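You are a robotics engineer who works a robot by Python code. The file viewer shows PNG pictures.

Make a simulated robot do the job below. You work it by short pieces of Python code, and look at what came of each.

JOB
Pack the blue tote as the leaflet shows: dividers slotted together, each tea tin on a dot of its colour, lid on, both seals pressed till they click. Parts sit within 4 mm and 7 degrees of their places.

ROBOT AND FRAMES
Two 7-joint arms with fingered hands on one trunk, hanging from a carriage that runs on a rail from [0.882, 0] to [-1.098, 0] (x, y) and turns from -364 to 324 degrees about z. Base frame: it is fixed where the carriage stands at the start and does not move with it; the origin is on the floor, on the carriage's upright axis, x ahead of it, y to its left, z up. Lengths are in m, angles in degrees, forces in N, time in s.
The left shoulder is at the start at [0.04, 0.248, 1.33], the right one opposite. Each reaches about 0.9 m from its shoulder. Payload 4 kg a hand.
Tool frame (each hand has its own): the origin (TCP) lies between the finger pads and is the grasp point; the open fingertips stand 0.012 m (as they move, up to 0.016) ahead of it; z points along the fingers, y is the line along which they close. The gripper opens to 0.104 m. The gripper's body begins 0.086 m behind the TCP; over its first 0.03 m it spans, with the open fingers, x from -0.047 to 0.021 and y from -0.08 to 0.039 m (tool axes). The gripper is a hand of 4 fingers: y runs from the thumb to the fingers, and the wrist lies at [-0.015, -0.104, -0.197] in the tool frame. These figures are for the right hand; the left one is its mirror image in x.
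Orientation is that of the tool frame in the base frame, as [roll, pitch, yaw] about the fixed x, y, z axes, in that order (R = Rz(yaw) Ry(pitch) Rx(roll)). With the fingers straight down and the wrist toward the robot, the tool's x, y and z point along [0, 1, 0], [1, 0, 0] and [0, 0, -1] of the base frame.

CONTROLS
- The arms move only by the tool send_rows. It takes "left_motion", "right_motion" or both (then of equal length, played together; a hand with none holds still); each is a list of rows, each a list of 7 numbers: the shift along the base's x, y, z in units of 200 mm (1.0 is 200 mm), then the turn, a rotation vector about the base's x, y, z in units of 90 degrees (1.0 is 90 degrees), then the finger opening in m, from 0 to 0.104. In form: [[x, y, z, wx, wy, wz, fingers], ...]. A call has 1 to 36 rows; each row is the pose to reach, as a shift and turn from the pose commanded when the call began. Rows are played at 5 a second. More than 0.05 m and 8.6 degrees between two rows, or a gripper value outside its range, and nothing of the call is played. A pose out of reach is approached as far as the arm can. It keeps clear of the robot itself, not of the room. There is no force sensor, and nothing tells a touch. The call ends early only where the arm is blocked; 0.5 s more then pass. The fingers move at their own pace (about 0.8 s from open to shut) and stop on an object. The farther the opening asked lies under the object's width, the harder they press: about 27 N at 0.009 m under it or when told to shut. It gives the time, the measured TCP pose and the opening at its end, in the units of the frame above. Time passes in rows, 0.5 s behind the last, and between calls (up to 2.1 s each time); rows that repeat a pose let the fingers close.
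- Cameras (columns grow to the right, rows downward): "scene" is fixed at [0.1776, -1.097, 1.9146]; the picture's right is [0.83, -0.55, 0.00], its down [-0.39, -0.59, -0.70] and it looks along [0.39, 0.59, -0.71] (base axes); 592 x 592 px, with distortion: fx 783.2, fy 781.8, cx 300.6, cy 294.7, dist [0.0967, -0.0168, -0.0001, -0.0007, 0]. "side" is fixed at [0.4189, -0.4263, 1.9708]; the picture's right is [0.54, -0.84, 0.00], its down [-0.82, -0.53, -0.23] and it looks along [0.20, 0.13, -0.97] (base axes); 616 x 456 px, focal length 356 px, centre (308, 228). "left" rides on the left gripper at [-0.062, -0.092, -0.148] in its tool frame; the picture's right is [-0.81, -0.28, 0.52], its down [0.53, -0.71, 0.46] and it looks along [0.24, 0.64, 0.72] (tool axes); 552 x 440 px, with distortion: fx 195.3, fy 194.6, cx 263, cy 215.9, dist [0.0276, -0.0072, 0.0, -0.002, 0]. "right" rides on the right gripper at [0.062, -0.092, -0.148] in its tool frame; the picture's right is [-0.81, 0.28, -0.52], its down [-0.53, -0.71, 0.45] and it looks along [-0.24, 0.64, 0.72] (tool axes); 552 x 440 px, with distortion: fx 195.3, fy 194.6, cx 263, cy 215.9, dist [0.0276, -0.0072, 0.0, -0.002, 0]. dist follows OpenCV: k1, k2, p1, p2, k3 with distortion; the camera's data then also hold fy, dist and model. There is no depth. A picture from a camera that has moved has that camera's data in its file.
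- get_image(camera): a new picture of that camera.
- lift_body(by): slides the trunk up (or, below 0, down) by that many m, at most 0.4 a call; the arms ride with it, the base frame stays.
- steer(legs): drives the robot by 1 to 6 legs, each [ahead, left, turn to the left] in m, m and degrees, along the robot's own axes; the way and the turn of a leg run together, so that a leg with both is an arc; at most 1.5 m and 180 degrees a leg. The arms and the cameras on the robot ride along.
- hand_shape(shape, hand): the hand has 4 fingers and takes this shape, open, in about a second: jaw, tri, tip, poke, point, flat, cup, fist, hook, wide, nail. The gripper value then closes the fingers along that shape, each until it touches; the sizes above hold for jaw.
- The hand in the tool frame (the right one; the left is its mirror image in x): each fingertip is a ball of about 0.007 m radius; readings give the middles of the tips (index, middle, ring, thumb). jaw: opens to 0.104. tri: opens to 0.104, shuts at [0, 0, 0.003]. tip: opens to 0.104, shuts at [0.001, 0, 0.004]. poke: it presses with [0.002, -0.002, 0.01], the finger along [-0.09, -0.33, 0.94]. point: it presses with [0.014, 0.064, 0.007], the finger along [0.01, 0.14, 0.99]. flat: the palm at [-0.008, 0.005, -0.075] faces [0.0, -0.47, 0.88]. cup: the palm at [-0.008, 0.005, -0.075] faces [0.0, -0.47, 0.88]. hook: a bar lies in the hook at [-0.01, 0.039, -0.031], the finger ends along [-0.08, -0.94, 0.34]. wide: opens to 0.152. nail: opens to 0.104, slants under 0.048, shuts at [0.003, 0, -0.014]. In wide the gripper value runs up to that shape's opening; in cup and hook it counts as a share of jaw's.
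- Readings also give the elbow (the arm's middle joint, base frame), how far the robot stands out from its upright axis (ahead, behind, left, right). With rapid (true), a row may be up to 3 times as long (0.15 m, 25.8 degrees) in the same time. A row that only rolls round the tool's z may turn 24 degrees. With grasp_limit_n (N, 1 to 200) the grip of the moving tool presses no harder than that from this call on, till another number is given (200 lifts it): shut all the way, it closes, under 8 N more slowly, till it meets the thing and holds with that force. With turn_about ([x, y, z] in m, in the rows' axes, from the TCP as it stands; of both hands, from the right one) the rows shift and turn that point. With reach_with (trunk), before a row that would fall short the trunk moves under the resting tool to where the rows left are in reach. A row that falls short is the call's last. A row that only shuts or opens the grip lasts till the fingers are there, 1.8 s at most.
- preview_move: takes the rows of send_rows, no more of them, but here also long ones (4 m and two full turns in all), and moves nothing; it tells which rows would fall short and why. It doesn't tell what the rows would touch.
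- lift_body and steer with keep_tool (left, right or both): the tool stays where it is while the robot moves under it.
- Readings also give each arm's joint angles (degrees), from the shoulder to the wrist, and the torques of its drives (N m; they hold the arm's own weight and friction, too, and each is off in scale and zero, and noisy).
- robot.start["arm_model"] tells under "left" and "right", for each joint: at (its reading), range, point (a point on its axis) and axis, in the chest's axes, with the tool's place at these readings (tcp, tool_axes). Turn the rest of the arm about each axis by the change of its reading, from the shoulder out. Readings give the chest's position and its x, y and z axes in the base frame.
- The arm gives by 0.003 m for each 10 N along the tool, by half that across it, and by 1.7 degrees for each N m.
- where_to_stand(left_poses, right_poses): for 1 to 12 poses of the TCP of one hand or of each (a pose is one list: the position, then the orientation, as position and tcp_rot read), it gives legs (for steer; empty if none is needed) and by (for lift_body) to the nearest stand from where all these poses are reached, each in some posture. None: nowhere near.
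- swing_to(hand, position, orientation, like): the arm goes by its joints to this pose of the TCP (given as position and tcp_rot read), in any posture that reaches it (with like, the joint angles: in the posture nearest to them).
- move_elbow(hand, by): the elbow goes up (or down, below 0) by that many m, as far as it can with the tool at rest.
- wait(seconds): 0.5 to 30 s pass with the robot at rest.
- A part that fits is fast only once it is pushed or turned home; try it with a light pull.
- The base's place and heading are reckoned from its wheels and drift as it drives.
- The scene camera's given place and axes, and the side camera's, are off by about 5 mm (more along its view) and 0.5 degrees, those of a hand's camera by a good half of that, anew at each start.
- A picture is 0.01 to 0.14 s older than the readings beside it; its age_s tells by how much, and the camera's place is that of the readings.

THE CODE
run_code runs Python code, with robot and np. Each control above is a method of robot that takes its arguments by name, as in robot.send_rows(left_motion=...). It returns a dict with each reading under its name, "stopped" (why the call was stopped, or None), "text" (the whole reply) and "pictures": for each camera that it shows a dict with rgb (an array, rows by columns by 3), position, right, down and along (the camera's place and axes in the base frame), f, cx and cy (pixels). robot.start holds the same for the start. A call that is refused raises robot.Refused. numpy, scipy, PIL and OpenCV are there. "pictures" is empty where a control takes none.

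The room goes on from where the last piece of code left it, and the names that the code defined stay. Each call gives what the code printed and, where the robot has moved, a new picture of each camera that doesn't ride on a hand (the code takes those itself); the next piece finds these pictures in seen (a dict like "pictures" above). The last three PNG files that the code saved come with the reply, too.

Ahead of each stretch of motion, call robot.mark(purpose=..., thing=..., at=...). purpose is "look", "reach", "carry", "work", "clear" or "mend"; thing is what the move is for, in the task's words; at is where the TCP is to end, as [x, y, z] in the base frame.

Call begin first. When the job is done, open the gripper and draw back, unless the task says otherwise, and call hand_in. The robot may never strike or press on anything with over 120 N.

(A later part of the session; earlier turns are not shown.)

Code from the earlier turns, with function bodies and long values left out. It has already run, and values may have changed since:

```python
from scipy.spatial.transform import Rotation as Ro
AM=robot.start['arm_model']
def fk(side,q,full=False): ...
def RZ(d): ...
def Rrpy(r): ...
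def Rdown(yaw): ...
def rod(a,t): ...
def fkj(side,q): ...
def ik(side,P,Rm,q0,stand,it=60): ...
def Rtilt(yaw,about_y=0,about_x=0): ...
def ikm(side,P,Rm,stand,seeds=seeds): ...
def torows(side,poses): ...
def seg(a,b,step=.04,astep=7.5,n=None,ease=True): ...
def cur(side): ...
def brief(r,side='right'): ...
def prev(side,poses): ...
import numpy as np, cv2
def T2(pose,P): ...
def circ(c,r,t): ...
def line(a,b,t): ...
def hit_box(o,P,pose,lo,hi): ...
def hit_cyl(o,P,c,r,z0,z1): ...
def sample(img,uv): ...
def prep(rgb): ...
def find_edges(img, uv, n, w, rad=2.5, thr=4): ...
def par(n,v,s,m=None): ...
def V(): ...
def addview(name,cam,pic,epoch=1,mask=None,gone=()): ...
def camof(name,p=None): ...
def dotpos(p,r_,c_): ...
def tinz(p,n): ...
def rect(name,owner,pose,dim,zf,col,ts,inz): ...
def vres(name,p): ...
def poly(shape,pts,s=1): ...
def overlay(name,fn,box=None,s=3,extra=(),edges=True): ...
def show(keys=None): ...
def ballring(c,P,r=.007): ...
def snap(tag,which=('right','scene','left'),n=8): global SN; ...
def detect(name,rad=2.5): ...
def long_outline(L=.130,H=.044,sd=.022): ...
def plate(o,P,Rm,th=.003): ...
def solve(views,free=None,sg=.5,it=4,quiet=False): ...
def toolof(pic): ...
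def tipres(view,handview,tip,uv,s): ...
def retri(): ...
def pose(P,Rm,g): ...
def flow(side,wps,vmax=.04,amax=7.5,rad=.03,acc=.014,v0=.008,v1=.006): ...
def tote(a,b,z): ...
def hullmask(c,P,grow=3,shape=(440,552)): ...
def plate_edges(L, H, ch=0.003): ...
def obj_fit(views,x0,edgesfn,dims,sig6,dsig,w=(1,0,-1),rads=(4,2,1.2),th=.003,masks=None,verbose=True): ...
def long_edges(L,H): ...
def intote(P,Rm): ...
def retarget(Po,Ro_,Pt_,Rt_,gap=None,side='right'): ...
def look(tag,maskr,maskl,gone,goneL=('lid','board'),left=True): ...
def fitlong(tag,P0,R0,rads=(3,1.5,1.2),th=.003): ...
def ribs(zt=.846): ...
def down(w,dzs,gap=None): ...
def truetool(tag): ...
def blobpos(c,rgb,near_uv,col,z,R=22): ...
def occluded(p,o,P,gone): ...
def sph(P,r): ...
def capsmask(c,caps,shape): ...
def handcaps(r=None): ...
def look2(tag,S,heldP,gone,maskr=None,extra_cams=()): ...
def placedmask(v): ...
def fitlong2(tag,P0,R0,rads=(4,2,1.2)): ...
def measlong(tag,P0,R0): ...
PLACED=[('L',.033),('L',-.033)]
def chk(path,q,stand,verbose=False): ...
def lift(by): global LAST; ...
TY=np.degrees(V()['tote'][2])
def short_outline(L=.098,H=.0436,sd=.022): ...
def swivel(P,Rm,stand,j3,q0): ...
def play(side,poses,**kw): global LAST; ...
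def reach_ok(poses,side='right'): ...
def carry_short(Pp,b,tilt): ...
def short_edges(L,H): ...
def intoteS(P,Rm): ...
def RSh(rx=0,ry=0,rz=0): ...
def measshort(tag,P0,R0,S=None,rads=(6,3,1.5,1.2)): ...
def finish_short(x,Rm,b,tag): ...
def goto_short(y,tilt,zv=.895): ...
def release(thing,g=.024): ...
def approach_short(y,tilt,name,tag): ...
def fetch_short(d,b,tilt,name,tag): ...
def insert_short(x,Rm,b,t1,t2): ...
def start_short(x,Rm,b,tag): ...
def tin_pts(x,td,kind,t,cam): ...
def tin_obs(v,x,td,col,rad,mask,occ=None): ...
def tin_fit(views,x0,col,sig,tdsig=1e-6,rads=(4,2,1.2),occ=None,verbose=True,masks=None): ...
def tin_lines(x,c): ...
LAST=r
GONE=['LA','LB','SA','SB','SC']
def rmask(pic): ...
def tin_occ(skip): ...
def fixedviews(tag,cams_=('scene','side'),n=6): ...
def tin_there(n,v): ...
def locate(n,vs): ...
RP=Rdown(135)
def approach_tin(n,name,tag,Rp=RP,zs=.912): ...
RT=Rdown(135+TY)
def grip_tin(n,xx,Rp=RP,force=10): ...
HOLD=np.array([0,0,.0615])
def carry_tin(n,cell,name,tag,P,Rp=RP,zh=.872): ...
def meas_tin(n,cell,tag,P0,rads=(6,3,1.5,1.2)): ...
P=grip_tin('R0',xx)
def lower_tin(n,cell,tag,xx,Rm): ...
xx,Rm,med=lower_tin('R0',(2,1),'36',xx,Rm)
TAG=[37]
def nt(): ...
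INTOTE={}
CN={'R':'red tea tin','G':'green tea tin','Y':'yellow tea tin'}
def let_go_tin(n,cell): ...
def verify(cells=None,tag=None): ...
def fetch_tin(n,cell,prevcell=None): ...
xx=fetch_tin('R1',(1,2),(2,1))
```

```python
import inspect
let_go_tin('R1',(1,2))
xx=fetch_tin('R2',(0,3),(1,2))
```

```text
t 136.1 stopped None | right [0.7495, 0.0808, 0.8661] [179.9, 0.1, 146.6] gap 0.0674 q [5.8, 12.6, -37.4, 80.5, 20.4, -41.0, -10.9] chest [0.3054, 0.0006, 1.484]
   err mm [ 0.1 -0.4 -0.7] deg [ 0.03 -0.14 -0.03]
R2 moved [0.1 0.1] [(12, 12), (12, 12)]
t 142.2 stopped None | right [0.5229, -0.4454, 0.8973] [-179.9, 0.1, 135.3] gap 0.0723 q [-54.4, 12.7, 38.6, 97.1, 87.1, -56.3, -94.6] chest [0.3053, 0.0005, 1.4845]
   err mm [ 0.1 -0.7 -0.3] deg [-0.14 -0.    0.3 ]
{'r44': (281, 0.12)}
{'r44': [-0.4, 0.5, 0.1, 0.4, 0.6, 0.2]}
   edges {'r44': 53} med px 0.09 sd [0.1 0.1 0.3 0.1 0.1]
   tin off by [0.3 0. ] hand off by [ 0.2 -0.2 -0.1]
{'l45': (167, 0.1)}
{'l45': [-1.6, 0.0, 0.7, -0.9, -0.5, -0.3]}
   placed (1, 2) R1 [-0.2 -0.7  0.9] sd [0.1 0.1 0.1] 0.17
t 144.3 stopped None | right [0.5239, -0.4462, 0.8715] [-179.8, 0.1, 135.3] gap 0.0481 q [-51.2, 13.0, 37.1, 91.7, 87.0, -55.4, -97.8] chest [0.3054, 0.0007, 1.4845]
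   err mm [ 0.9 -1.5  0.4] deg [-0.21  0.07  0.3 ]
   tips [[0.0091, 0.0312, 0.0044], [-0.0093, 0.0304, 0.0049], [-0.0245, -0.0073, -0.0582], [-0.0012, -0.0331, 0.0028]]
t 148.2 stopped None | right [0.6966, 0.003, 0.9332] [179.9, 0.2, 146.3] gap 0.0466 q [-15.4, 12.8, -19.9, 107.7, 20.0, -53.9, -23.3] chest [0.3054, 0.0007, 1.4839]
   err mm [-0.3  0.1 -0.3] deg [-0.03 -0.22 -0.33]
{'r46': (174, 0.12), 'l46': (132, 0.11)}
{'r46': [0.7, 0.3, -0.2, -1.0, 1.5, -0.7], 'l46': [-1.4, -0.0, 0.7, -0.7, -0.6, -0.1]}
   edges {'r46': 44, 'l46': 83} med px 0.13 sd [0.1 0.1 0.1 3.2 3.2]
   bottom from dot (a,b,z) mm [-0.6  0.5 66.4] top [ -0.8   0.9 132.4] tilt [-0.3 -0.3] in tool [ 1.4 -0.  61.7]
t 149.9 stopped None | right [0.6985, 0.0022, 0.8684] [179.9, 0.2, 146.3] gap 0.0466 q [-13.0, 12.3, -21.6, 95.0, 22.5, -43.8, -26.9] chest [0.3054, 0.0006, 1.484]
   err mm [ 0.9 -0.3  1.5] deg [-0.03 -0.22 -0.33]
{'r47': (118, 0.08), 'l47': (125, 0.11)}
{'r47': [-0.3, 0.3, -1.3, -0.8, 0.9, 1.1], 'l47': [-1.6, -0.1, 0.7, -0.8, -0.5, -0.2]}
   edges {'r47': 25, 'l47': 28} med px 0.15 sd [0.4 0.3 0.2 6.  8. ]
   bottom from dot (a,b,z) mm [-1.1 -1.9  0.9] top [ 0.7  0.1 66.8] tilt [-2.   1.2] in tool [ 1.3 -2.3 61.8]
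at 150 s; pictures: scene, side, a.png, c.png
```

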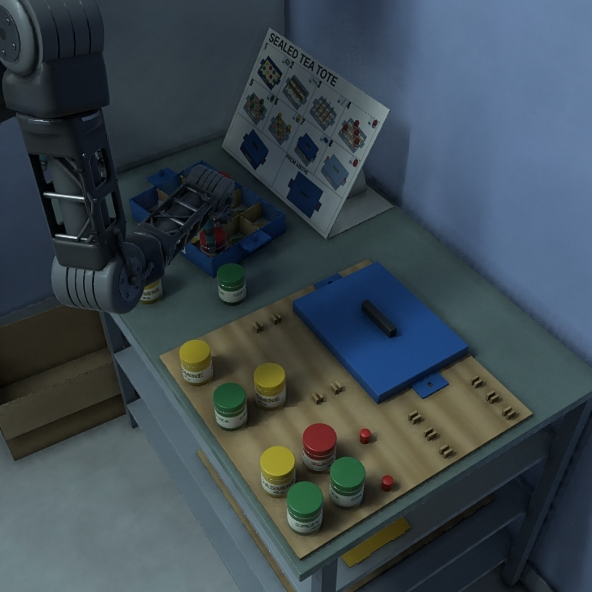

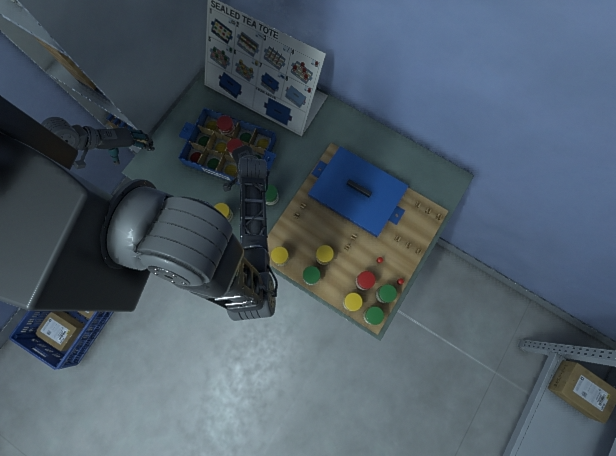

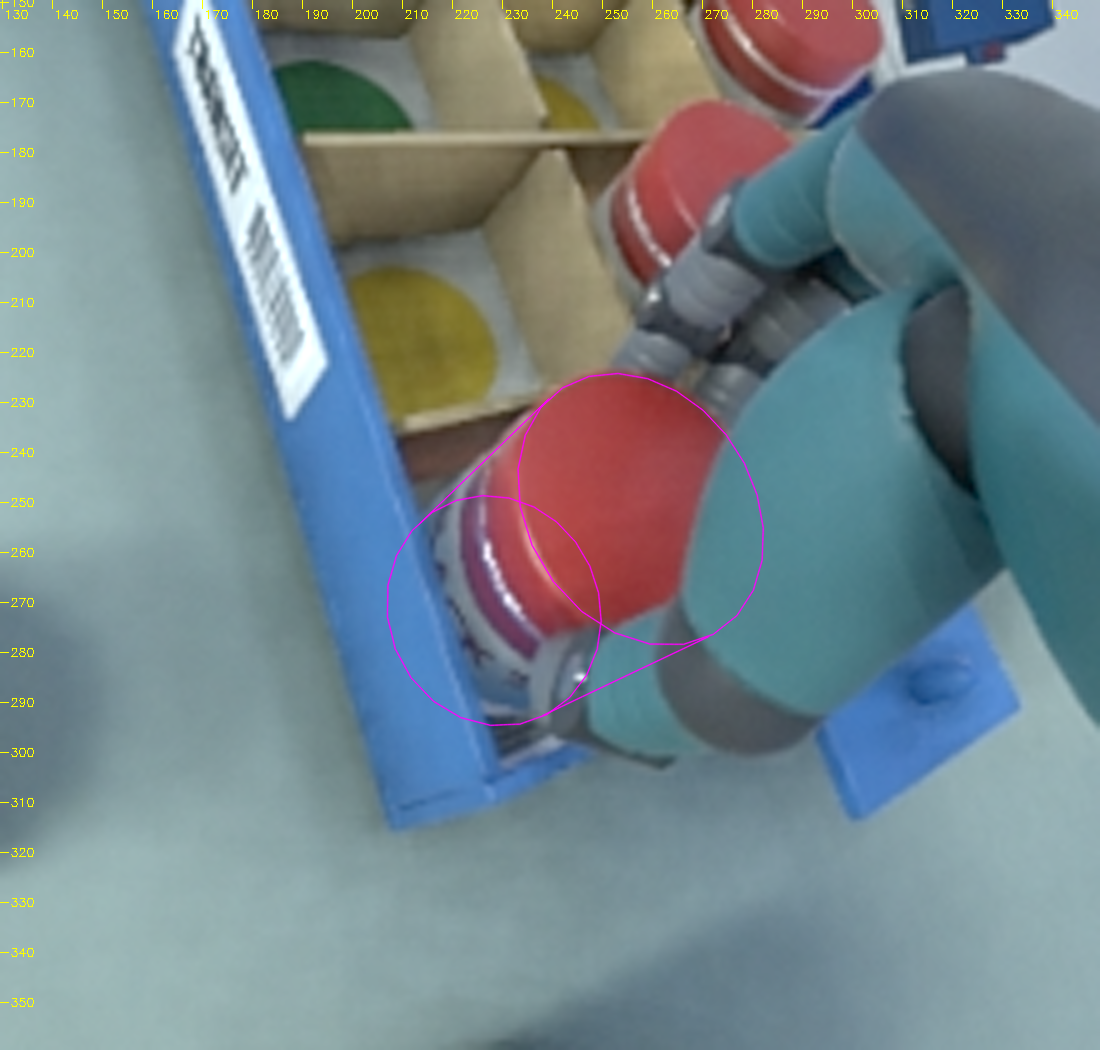

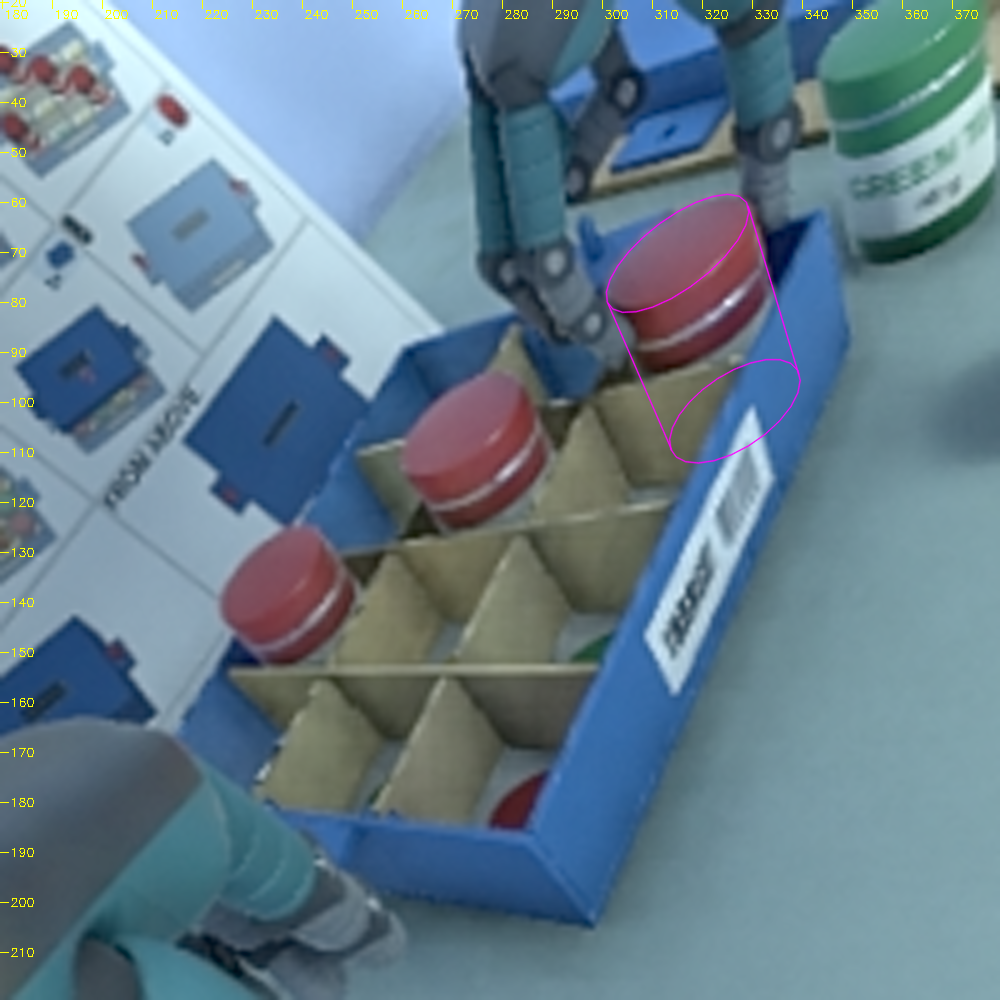

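```python
let_go_tin('R2',(0,3))
xx=fetch_tin('R3',(0,0),(0,3))
```

```text
t 151.2 stopped None | right [0.6978, 0.0029, 0.868] [179.9, 0.3, 146.4] gap 0.0677 q [-13.0, 12.3, -21.6, 94.8, 22.5, -43.6, -27.0] chest [0.3054, 0.0006, 1.4839]
   err mm [0.2 0.4 1.1] deg [-0.08 -0.31 -0.23]
R3 moved [ 0.2 -0. ] [(12, 12), (12, 12)]
t 154.9 stopped None | right [0.6, -0.5211, 0.8966] [-179.9, 0.2, 134.9] gap 0.0726 q [-51.6, 35.8, 30.8, 80.9, 105.7, -49.9, -96.2] chest [0.3061, 0.0005, 1.4834]
   err mm [-0.6 -1.3 -1. ] deg [-0.21 -0.07 -0.1 ]
{'r49': (282, 0.15)}
{'r49': [-1.1, 0.2, 0.4, -1.1, 0.6, -0.2]}
   edges {'r49': 57} med px 0.13 sd [0.1 0.1 0.3 0.1 0.1]
   tin off by [ 0.3 -0.2] hand off by [ 0.1 -1.1 -0. ]
{'l50': (164, 0.08)}
{'l50': [-1.6, -0.0, 0.7, -0.8, -0.7, -0.3]}
   placed (0, 3) R2 [ 0.5 -0.5  0.9] sd [0.1 0.1 0.1] 0.14
t 157.1 stopped None | right [0.601, -0.5206, 0.8704] [-179.8, 0.2, 134.9] gap 0.0487 q [-46.9, 35.0, 28.1, 75.3, 105.3, -50.2, -99.6] chest [0.3061, 0.0006, 1.4834]
   err mm [ 0.2 -0.7 -0.7] deg [-0.28  0.   -0.1 ]
   tips [[0.0084, 0.031, 0.0042], [-0.0092, 0.03, 0.004], [-0.0252, -0.0072, -0.0555], [-0.0001, -0.0329, 0.0031]]
t 162.2 stopped None | right [0.6565, 0.1974, 0.9328] [180.0, 0.1, 146.7] gap 0.0469 q [6.9, 5.1, -51.6, 89.2, 1.4, -53.2, 11.9] chest [0.3061, 0.0005, 1.4837]
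   err mm [-0.5  0.5 -0.7] deg [-0.05 -0.08  0.07]
{'r51': (129, 0.08), 'l51': (152, 0.08)}
{'r51': [-0.0, 0.1, -0.0, -0.0, 0.2, -0.4], 'l51': [-1.3, -0.3, 0.8, -0.8, -0.6, -0.0]}
   edges {'r51': 44, 'l51': 73} med px 0.12 sd [0.1 0.2 0.1 3.6 3. ]
   bottom from dot (a,b,z) mm [-1.2  1.1 65.7] top [ -0.2   0.5 131.7] tilt [0.3 0.9] in tool [ 2.8 -0.1 61.8]
t 164.1 stopped None | right [0.6565, 0.1969, 0.8668] [180.0, 0.9, 146.7] gap 0.0469 q [7.2, 2.5, -52.0, 76.2, -1.3, -42.5, 12.8] chest [0.3062, 0.0005, 1.4837]
   err mm [-0.8  0.5 -0.8] deg [-0.2   0.2   0.06]
{'r52': (70, 0.07), 'l52': (107, 0.08)}
{'r52': [0.7, 0.2, 0.2, 0.0, 0.3, -0.4], 'l52': [-1.5, -0.0, 0.7, -0.6, -0.5, -0.3]}
   edges {'r52': 25, 'l52': 37} med px 0.13 sd [0.5 0.3 0.2 6.2 8.7]
   bottom from dot (a,b,z) mm [-2.  -1.1  0.4] top [ 0.1  1.1 66.4] tilt [-2.2  1.3] in tool [ 2.3 -2.1 62.2]
at 164 s; pictures: scene, side, a.png, c.png
```

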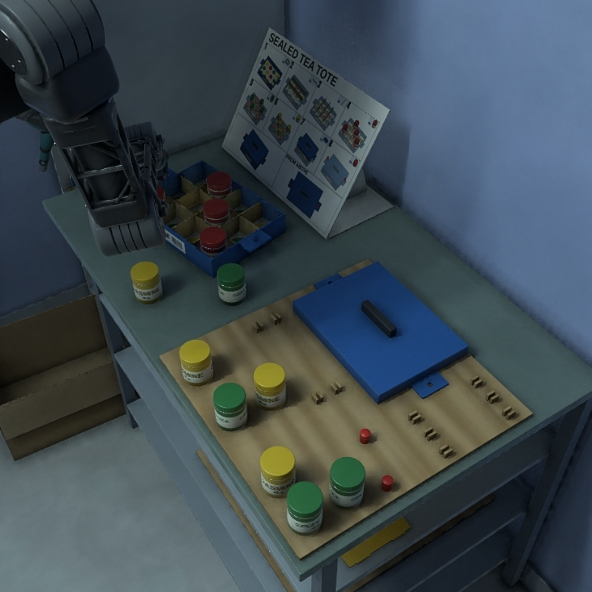

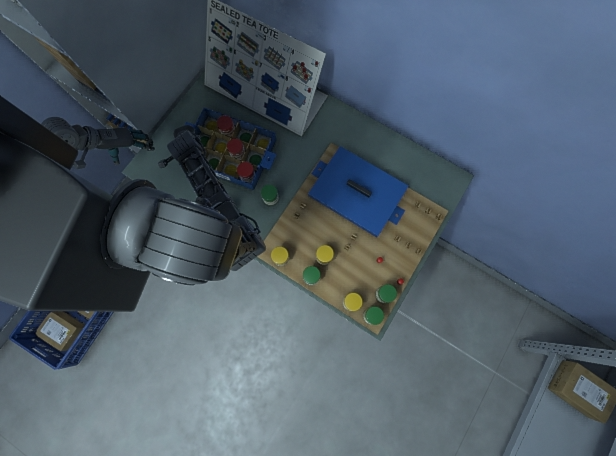

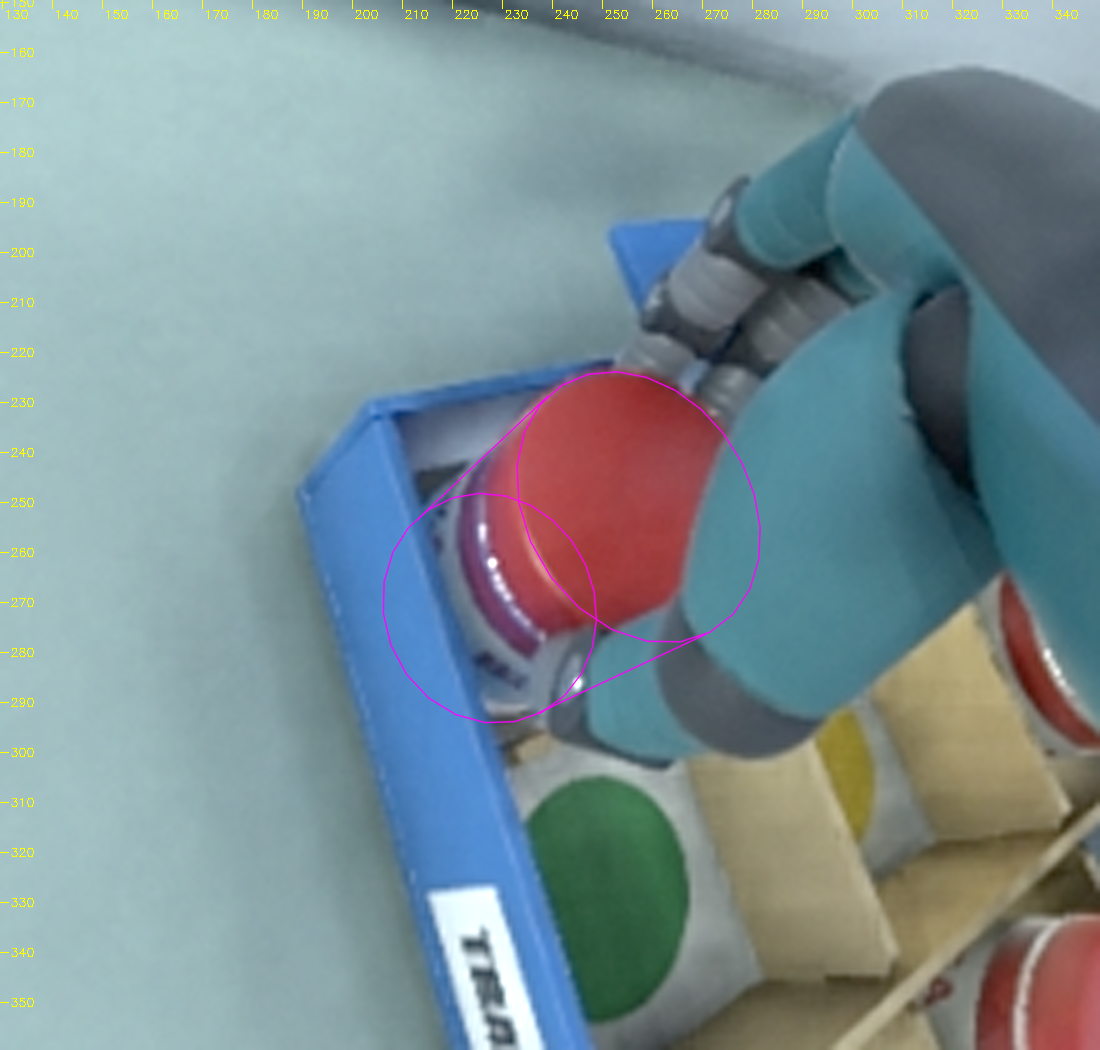

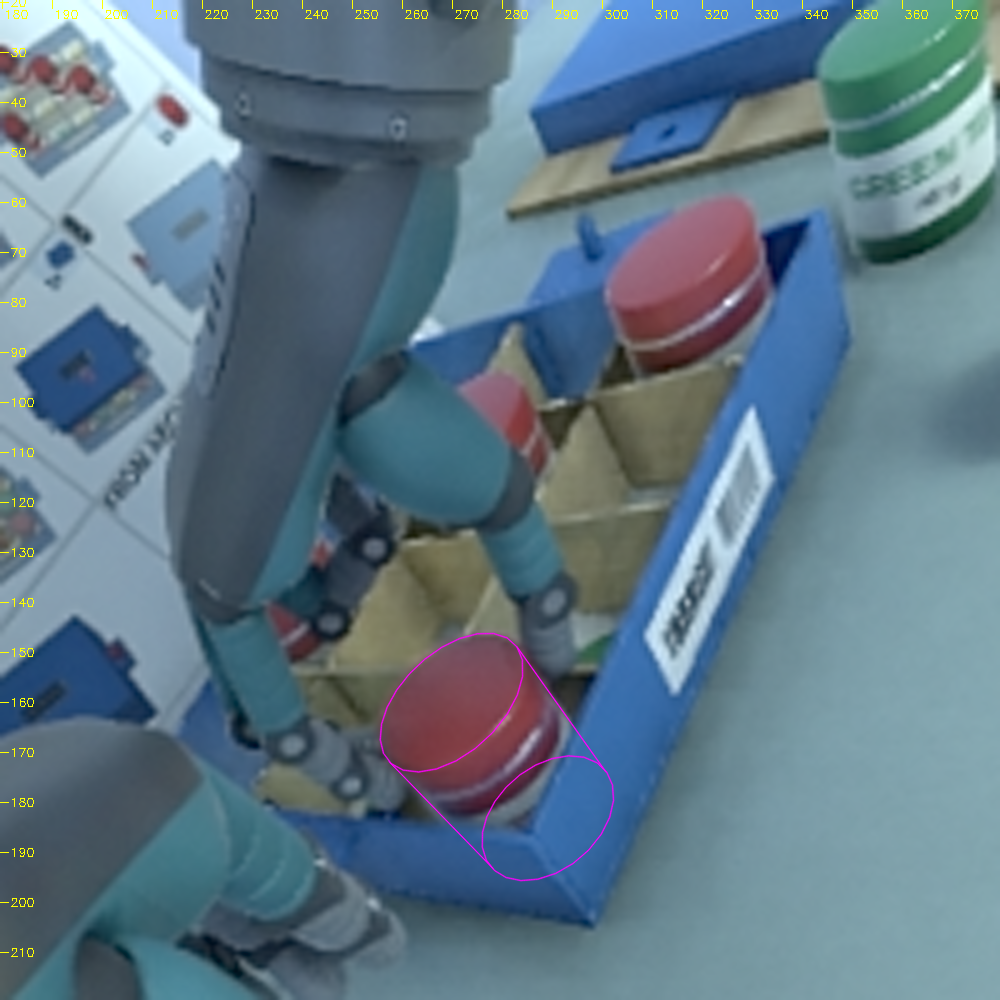

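```python
let_go_tin('R3',(0,0))
xx=fetch_tin('G0',(2,2),(0,0))
```

```text
t 165.3 stopped None | right [0.6557, 0.1964, 0.8675] [180.0, 0.9, 146.7] gap 0.0662 q [7.2, 2.4, -52.0, 76.1, -1.3, -42.4, 12.8] chest [0.3062, 0.0005, 1.4837]
   err mm [-1.6 -0.  -0.1] deg [-0.2   0.2   0.06]
G0 moved [ 0.  -0.1] [(12, 12), (12, 12)]
t 167.9 stopped None | right [0.6747, -0.1074, 0.8886] [-179.7, -0.1, 135.2] gap 0.0712 q [-16.1, 43.9, -34.6, 107.9, 13.7, -32.8, 17.6] chest [0.3055, -0.0006, 1.4839]
   err mm [-0.4  0.5 -1. ] deg [-0.14  0.28  0.2 ]
{'r54': (136, 0.11)}
{'r54': [0.4, -0.5, 0.3, 0.0, 0.7, -0.7]}
   edges {'r54': 58} med px 0.08 sd [0.1 0.1 0.2 0.1 0.1]
   tin off by [ 0.2 -0.3] hand off by [ 0.9 -0.4  0.1]
{'l55': (148, 0.1)}
{'l55': [-1.6, -0.0, 0.7, -0.8, -0.6, -0.2]}
   placed (0, 0) R3 [ 0.1  0.4 -0. ] sd [0.2 0.1 0.2] 0.11
t 170.3 stopped None | right [0.6756, -0.1082, 0.8629] [-179.7, 0.0, 135.3] gap 0.0474 q [-14.9, 41.5, -36.0, 102.6, 13.1, -29.7, 16.5] chest [0.3056, -0.0008, 1.4839]
   err mm [ 0.3 -0.  -0.2] deg [-0.21  0.21  0.3 ]
   tips [[0.0092, 0.0295, 0.0033], [-0.0093, 0.0301, 0.0044], [-0.0254, -0.0077, -0.0599], [0.0007, -0.0319, 0.0025]]
t 173.0 stopped None | right [0.8134, 0.0938, 0.9328] [-179.9, 0.0, 146.6] gap 0.0469 q [20.9, 19.1, -47.5, 81.5, 29.4, -46.5, -1.9] chest [0.3055, -0.0007, 1.4839]
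   err mm [ 0.5 -0.4 -0.7] deg [-0.08  0.06 -0.03]
{'r56': (194, 0.09), 'l56': (150, 0.07)}
{'r56': [0.1, 1.4, 0.5, -1.1, -0.1, -0.4], 'l56': [-1.3, -0.1, 0.7, -1.0, -0.4, -0.6]}
   edges {'r56': 29, 'l56': 50} med px 0.13 sd [0.2 0.4 0.1 6.9 4.5]
   bottom from dot (a,b,z) mm [-0.8  0.9 66.1] top [ -0.4   0.  132.1] tilt [0.7 0.5] in tool [ 1.6  0.4 61.7]
t 174.7 stopped None | right [0.8148, 0.095, 0.8674] [-179.9, 1.1, 146.7] gap 0.0469 q [21.4, 14.6, -49.4, 67.5, 29.5, -36.3, -6.1] chest [0.3057, -0.0008, 1.484]
   err mm [1.5 0.8 0.2] deg [-0.03 -0.33  0.07]
{'r57': (174, 0.11), 'l57': (149, 0.08)}
{'r57': [-0.6, -1.5, 0.5, 0.6, -0.6, -0.7], 'l57': [-1.5, -0.1, 0.6, -0.8, -0.7, -0.4]}
   edges {'r57': 15, 'l57': 8} med px 0.14 sd [ 0.8  0.4  0.4  9.1 18.2]
   bottom from dot (a,b,z) mm [ 1.5 -3.   1.6] top [ 0.6  0.  67.5] tilt [-2.4 -1.4] in tool [-0.7 -1.6 60.5]
at 175 s; pictures: scene, side, a.png, c.png
```

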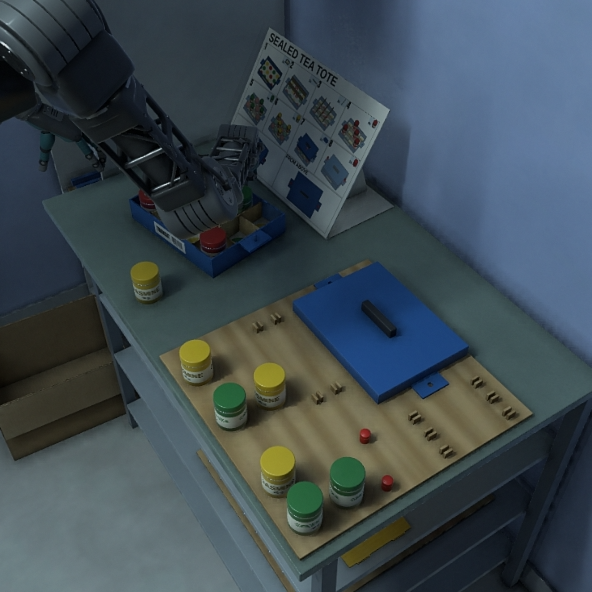

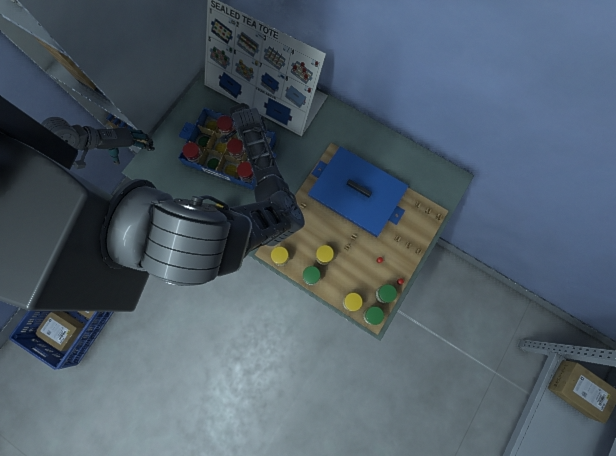

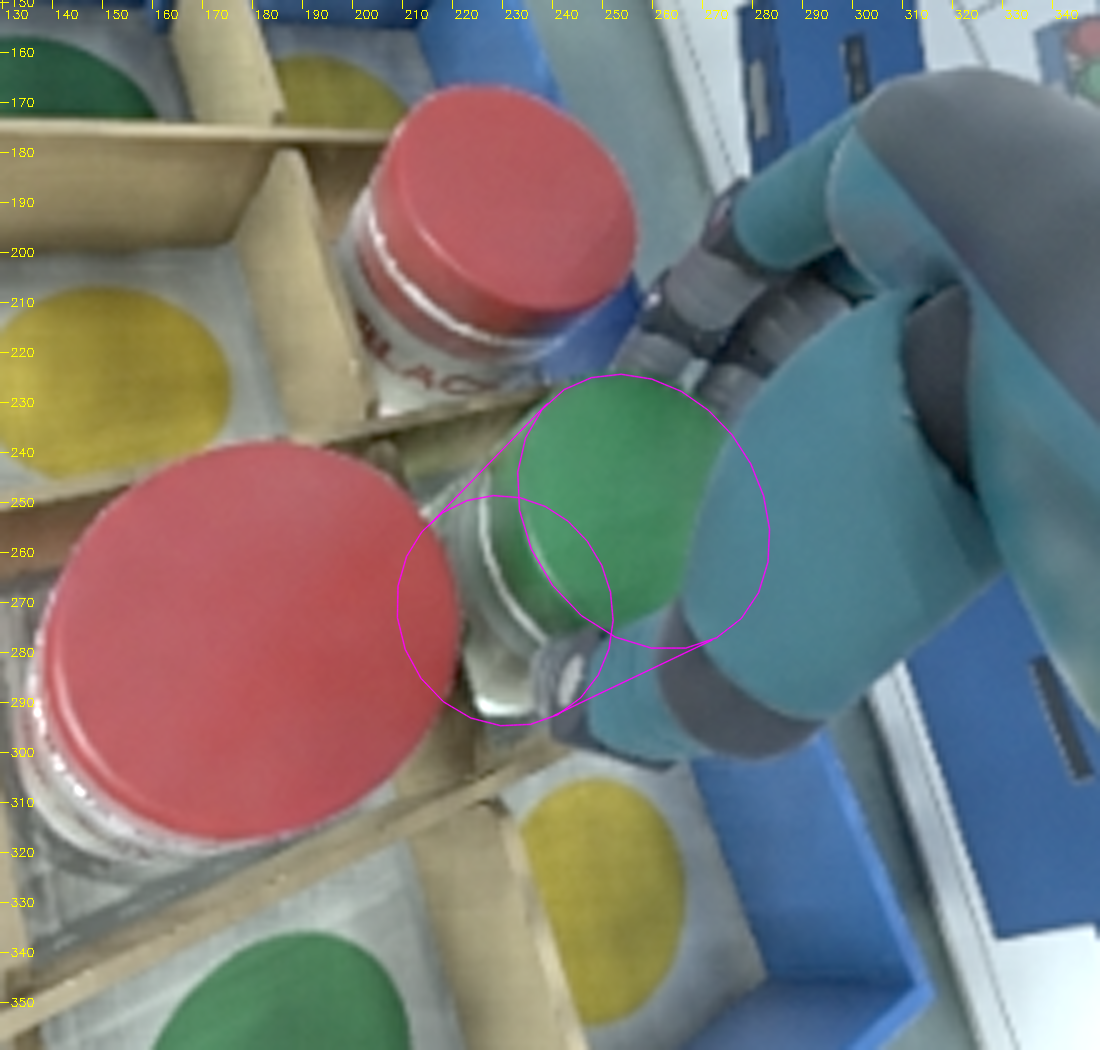

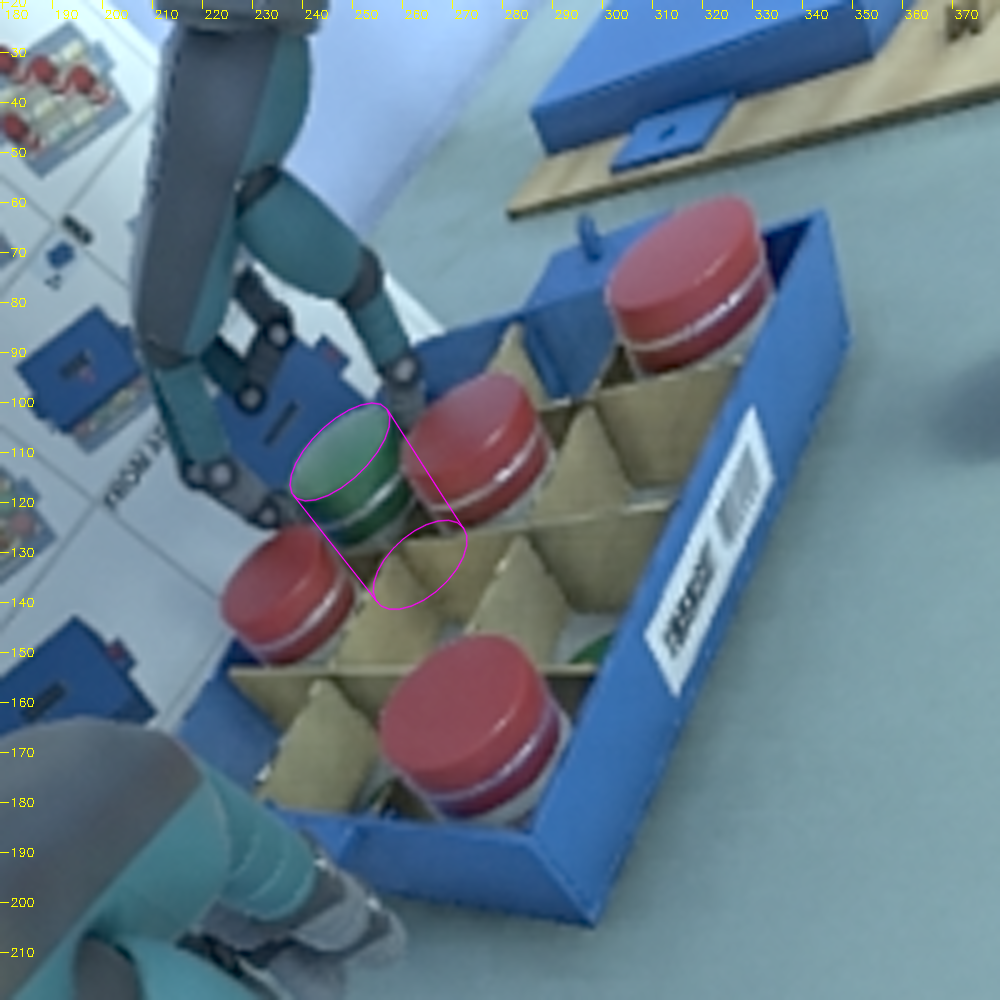

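```python
def lower_tin(n,cell,tag,xx,Rm):
    D=dotpos(V(),*cell); tilt=np.degrees(np.linalg.norm(xx[3:5])); B=xx[:3].copy()
    if tilt<1.5:
        B=xx[:3]+Rm@[0,0,.045]-[0,0,.045]; Rm=np.eye(3)
    wA=retarget(B,Rm,np.r_[D[:2],.856],np.eye(3)); wB=retarget(B,Rm,np.r_[D[:2],D[2]-.0002],np.eye(3))
    path=seg(cur('right'),wA,n=2)+[seg(wA,wB,n=100)[i] for i in(27,54,76,91,99)]
    play('right',path)
    return meas_tin(n,cell,tag,D,rads=(3,1.5,1.2))
let_go_tin('G0',(2,2))
xx=fetch_tin('G1',(1,0),(2,2))
```

```text
t 176.0 stopped None | right [0.8136, 0.0937, 0.8666] [-179.8, 1.1, 146.7] gap 0.0654 q [21.3, 14.7, -49.4, 67.5, 29.5, -36.2, -6.1] chest [0.3056, -0.0008, 1.4839]
   err mm [ 0.3 -0.5 -0.6] deg [-0.12 -0.27  0.07]
G1 moved [0.3 0.2] [(12, 12), (12, 12)]
t 181.6 stopped None | right [0.5229, -0.371, 0.8974] [-179.9, 0.3, 135.2] gap 0.0702 q [-33.6, 86.2, -56.7, 106.8, -93.0, -30.9, 145.0] chest [0.3064, 0.0013, 1.4842]
   err mm [ 0.2 -0.9 -0.2] deg [-0.28 -0.14  0.2 ]
{'r59': (162, 0.16)}
{'r59': [0.2, 0.7, -0.1, -1.0, 0.9, 0.5]}
   edges {'r59': 71} med px 0.13 sd [0.1 0.1 0.3 0.1 0.1]
   tin off by [0.5 0.3] hand off by [ 0.5 -1.1 -0.1]
{'l60': (150, 0.07)}
{'l60': [-1.5, -0.1, 0.6, -0.9, -0.7, -0.5]}
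   placed (2, 2) G0 [ 0.2 -0.6  0.9] sd [0.3 0.2 0.2] 0.1
t 183.9 stopped None | right [0.5223, -0.3712, 0.871] [-179.9, 0.3, 135.2] gap 0.0477 q [-31.9, 80.8, -56.3, 101.5, -96.9, -28.4, 146.9] chest [0.3063, 0.0012, 1.4842]
   err mm [-0.9 -1.4 -0.1] deg [-0.28 -0.14  0.2 ]
   tips [[0.0088, 0.0305, 0.0047], [-0.0097, 0.03, 0.0045], [-0.0246, -0.0061, -0.0574], [-0.0001, -0.0335, 0.003]]
t 188.4 stopped None | right [0.7203, 0.2112, 0.9326] [179.9, 0.1, 146.6] gap 0.0457 q [27.8, 10.1, -67.6, 79.0, 14.6, -47.9, 25.3] chest [0.3064, 0.0013, 1.4842]
   err mm [-1.3  1.  -0.9] deg [ 0.03 -0.14 -0.03]
{'r61': (92, 0.07), 'l61': (151, 0.06)}
{'r61': [-0.3, -0.5, -0.4, 0.2, -0.0, -0.4], 'l61': [-1.5, -0.1, 0.7, -0.9, -0.6, -0.5]}
   edges {'r61': 31, 'l61': 64} med px 0.1 sd [0.1 0.2 0.1 5.  3.7]
   bottom from dot (a,b,z) mm [ 0.  -0.  65.7] top [ -0.4   0.5 131.7] tilt [-0.4 -0.5] in tool [-0.1  0.3 62.2]
t 190.2 stopped None | right [0.7214, 0.2093, 0.8683] [179.8, 0.1, 146.6] gap 0.0458 q [27.1, 5.8, -69.3, 64.8, 13.2, -37.1, 25.1] chest [0.3063, -0.0005, 1.4839]
   err mm [-0.6 -0.7  0.7] deg [ 0.11 -0.19 -0.03]
{'r62': (66, 0.1), 'l62': (153, 0.08)}
{'r62': [-0.0, -0.2, 0.8, 0.2, 0.3, -0.3], 'l62': [-1.5, -0.1, 0.7, -1.0, -0.5, -0.7]}
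   edges {'r62': 15, 'l62': 26} med px 0.11 sd [ 0.5  0.4  0.2  8.1 10.8]
   bottom from dot (a,b,z) mm [-0.1 -2.8  0.8] top [ 1.  -0.  66.7] tilt [-2.6  0.4] in tool [-0.5 -2.4 62. ]
at 190 s; pictures: scene, side, a.png, c.png
```

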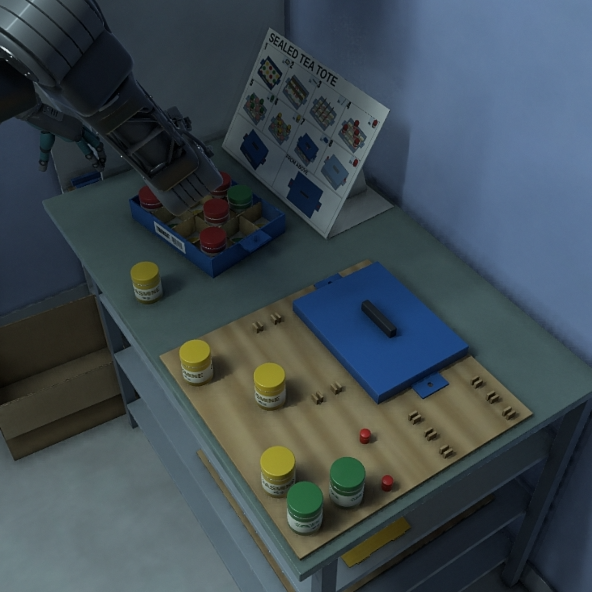

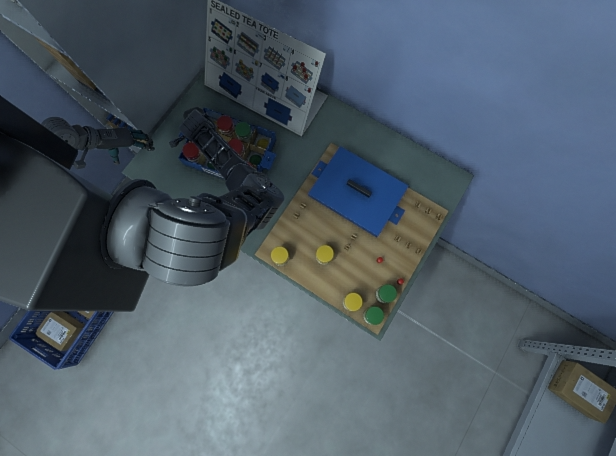

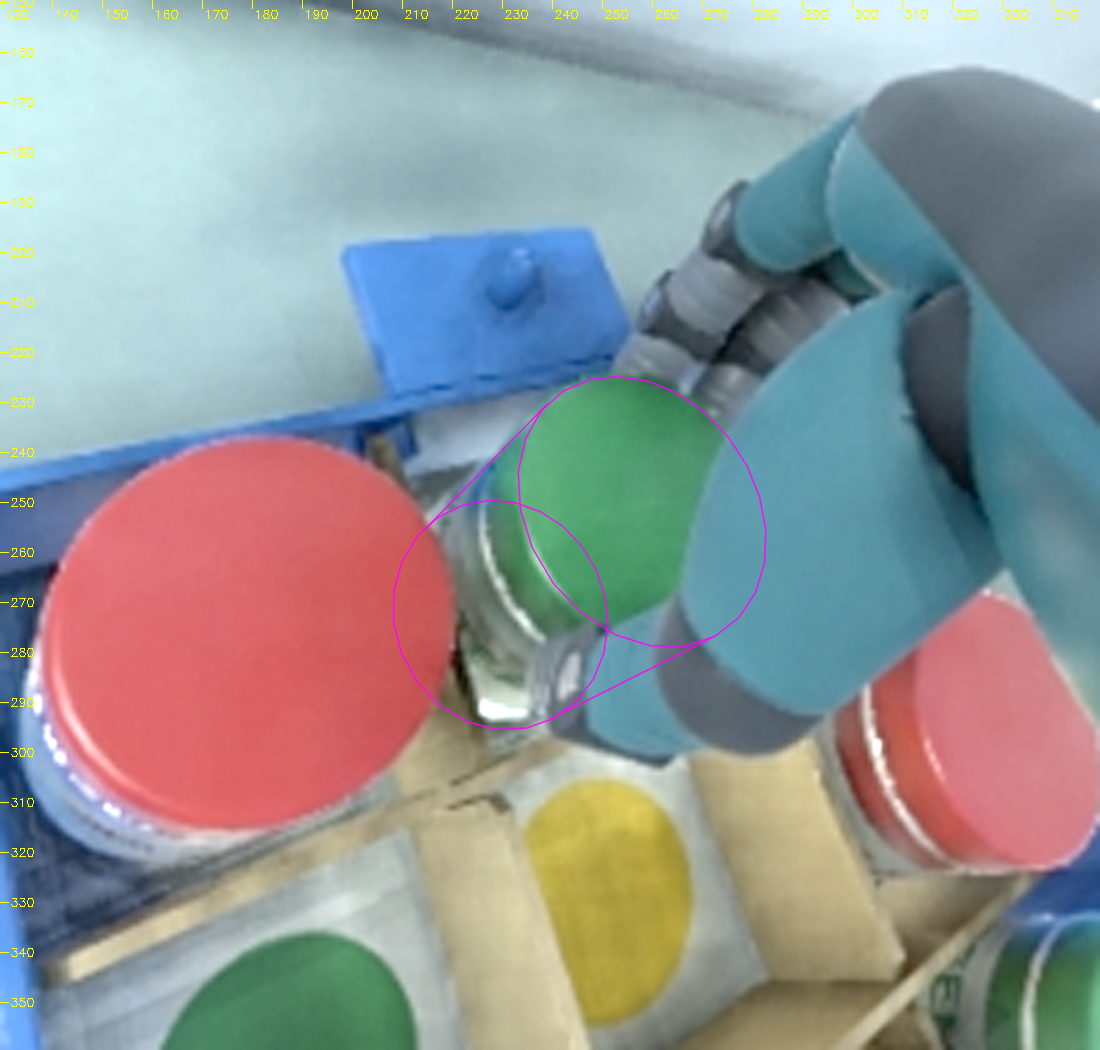

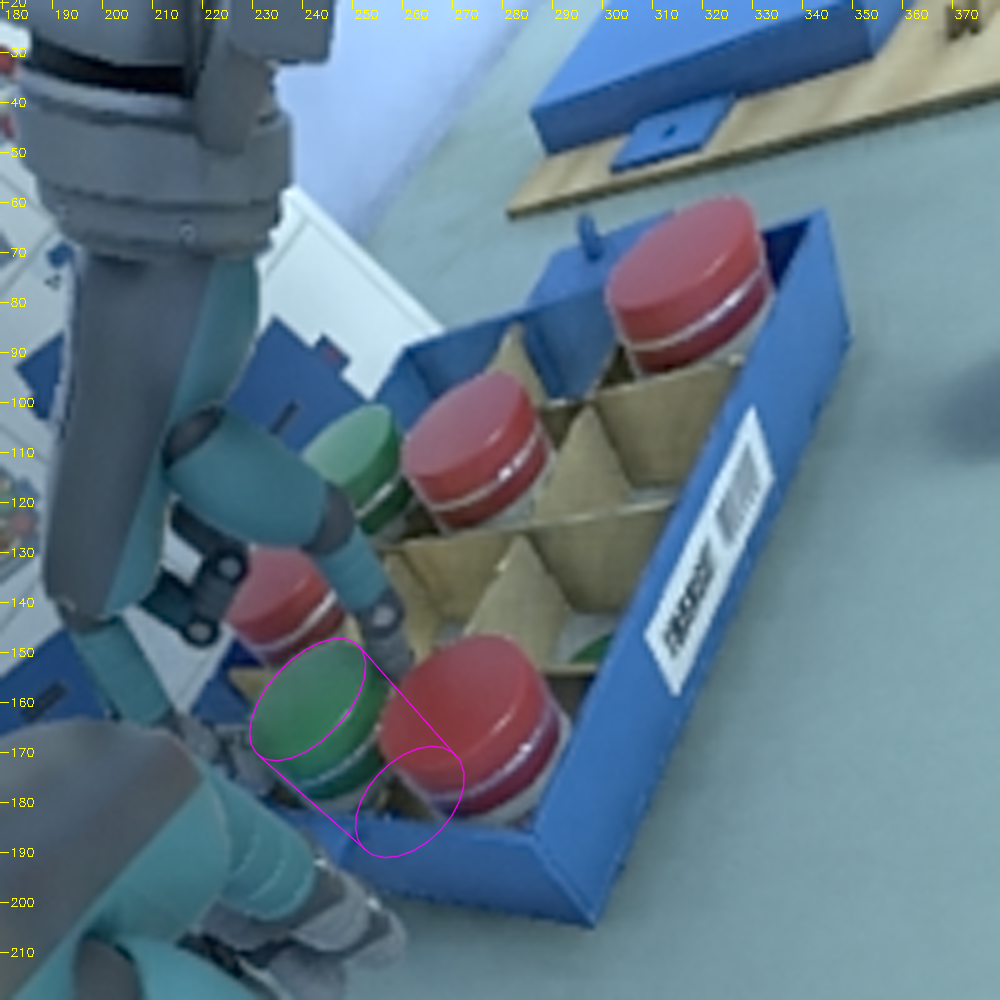

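```python
print([j['range'] for j in AM['right']['joints']] if 'joints' in AM['right'] else AM['right'])
let_go_tin('G1',(1,0))
xx=fetch_tin('G2',(1,3),(1,0))
```

```text
{'at': [6.87, 146.68, -35.28, 139.79, 60.35, -6.41, 73.08], 'range': [[-66.0, 170.0], [-23.0, 147.0], [-147.0, 147.0], [2.0, 144.0], [-164.0, 164.0], [-115.0, 115.0], [-172.0, 172.0]], 'point': [[0.04, -0.1765, 0.0], [0.04, -0.2483, 0.0], [0.0303, -0.3017, 0.0808], [0.0337, -0.4414, 0.2625], [0.1218, -0.4515, 0.1868], [0.271, -0.4256, 0.0018], [0.3041, -0.4256, -0.0421]], 'axis': [[0.0, -1.0, 0.0], [-0.9928, 0.0, -0.1195], [-0.0999, -0.5494, 0.8296], [0.5198, 0.6821, 0.5143], [0.624, 0.108, -0.7739], [0.7642, -0.2911, 0.5755], [0.6019, 0.0012, -0.7986]], 'slides': [False, False, False, False, False, False, False], 'tcp': [0.3754, -0.4104, -0.1954], 'tool_axes': [[-0.0007, 1.0, 0.0009], [1.0, 0.0007, 0.0001], [0.0001, 0.0009, -1.0]]}
t 191.3 stopped None | right [0.7212, 0.209, 0.8678] [-179.9, 0.0, 146.5] gap 0.0688 q [27.0, 5.8, -69.3, 64.8, 13.1, -37.1, 25.1] chest [0.3063, -0.0005, 1.4838]
   err mm [-0.8 -1.   0.2] deg [-0.08  0.06 -0.13]
G2 moved [ 0.1 -0.3] [(12, 12), (12, 12)]
t 196.6 stopped None | right [0.6005, -0.5964, 0.8975] [179.9, 0.0, 135.2] gap 0.0737 q [-52.4, 52.0, 18.7, 62.8, -44.5, 50.0, 66.0] chest [0.3063, -0.0006, 1.4837]
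   err mm [-0.4 -1.8 -0.1] deg [ 0.07 -0.07  0.2 ]
{'r64': (234, 0.12)}
{'r64': [0.5, -1.4, 1.2, -0.7, 1.6, 0.1]}
   edges {'r64': 49} med px 0.11 sd [0.1 0.1 0.3 0.1 0.1]
   tin off by [ 0.1 -0.2] hand off by [ 0.8 -1.4  0.7]
{'l65': (151, 0.06)}
{'l65': [-1.6, 0.2, 0.6, -1.0, -0.7, -0.5]}
   placed (1, 0) G1 [ 0.2 -0.2  1.1] sd [0.2 0.1 0.1] 0.17
t 198.9 stopped None | right [0.6006, -0.5953, 0.8705] [180.0, 0.0, 135.1] gap 0.0477 q [-44.3, 50.7, 13.5, 55.7, -45.6, 51.5, 63.2] chest [0.3062, -0.0004, 1.4837]
   err mm [-0.3 -0.5 -0.6] deg [0.  0.  0.1]
   tips [[0.0086, 0.029, 0.0038], [-0.0083, 0.0284, 0.0042], [-0.0252, -0.0069, -0.0582], [-0.0001, -0.0334, 0.0031]]
t 203.6 stopped None | right [0.7604, 0.0168, 0.9331] [-179.9, -0.1, 146.4] gap 0.0466 q [-4.2, 11.6, -20.0, 97.7, -155.8, 55.4, 155.0] chest [0.3062, -0.0004, 1.484]
   err mm [-1.2  0.6 -0.4] deg [-0.03  0.14 -0.23]
{'r66': (103, 0.12), 'l66': (126, 0.08)}
{'r66': [-0.5, 1.0, 0.8, -1.4, 0.5, -0.1], 'l66': [-1.4, -0.2, 0.7, -0.9, -0.5, -0.3]}
   edges {'r66': 40, 'l66': 46} med px 0.11 sd [0.2 0.2 0.1 4.8 4.2]
   bottom from dot (a,b,z) mm [-2.4 -0.6 66.4] top [ -3.    1.2 132.4] tilt [-1.4 -0.8] in tool [ 0.7 -2.2 61.2]
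t 205.3 stopped None | right [0.7654, 0.0153, 0.8688] [179.1, -1.5, 146.5] gap 0.0455 q [-1.7, 10.9, -21.0, 84.0, -150.0, 45.0, 148.6] chest [0.3064, -0.0004, 1.4839]
   err mm [ 0.8 -0.5  1.9] deg [ 0.17 -0.02 -0.15]
{'r67': (73, 0.1), 'l67': (117, 0.08)}
{'r67': [-0.2, 0.6, 1.5, -0.5, 0.5, -0.1], 'l67': [-1.6, -0.1, 0.8, -0.8, -0.6, -0.2]}
   edges {'r67': 11, 'l67': 13} med px 0.11 sd [ 1.4  0.5  0.4  8.9 26.3]
   bottom from dot (a,b,z) mm [-1.7 -0.5  1.8] top [ 0.2 -0.5 67.7] tilt [-0.3  1.6] in tool [ 2.8 -4.7 60.8]
at 205 s; pictures: scene, side, a.png, c.png
```

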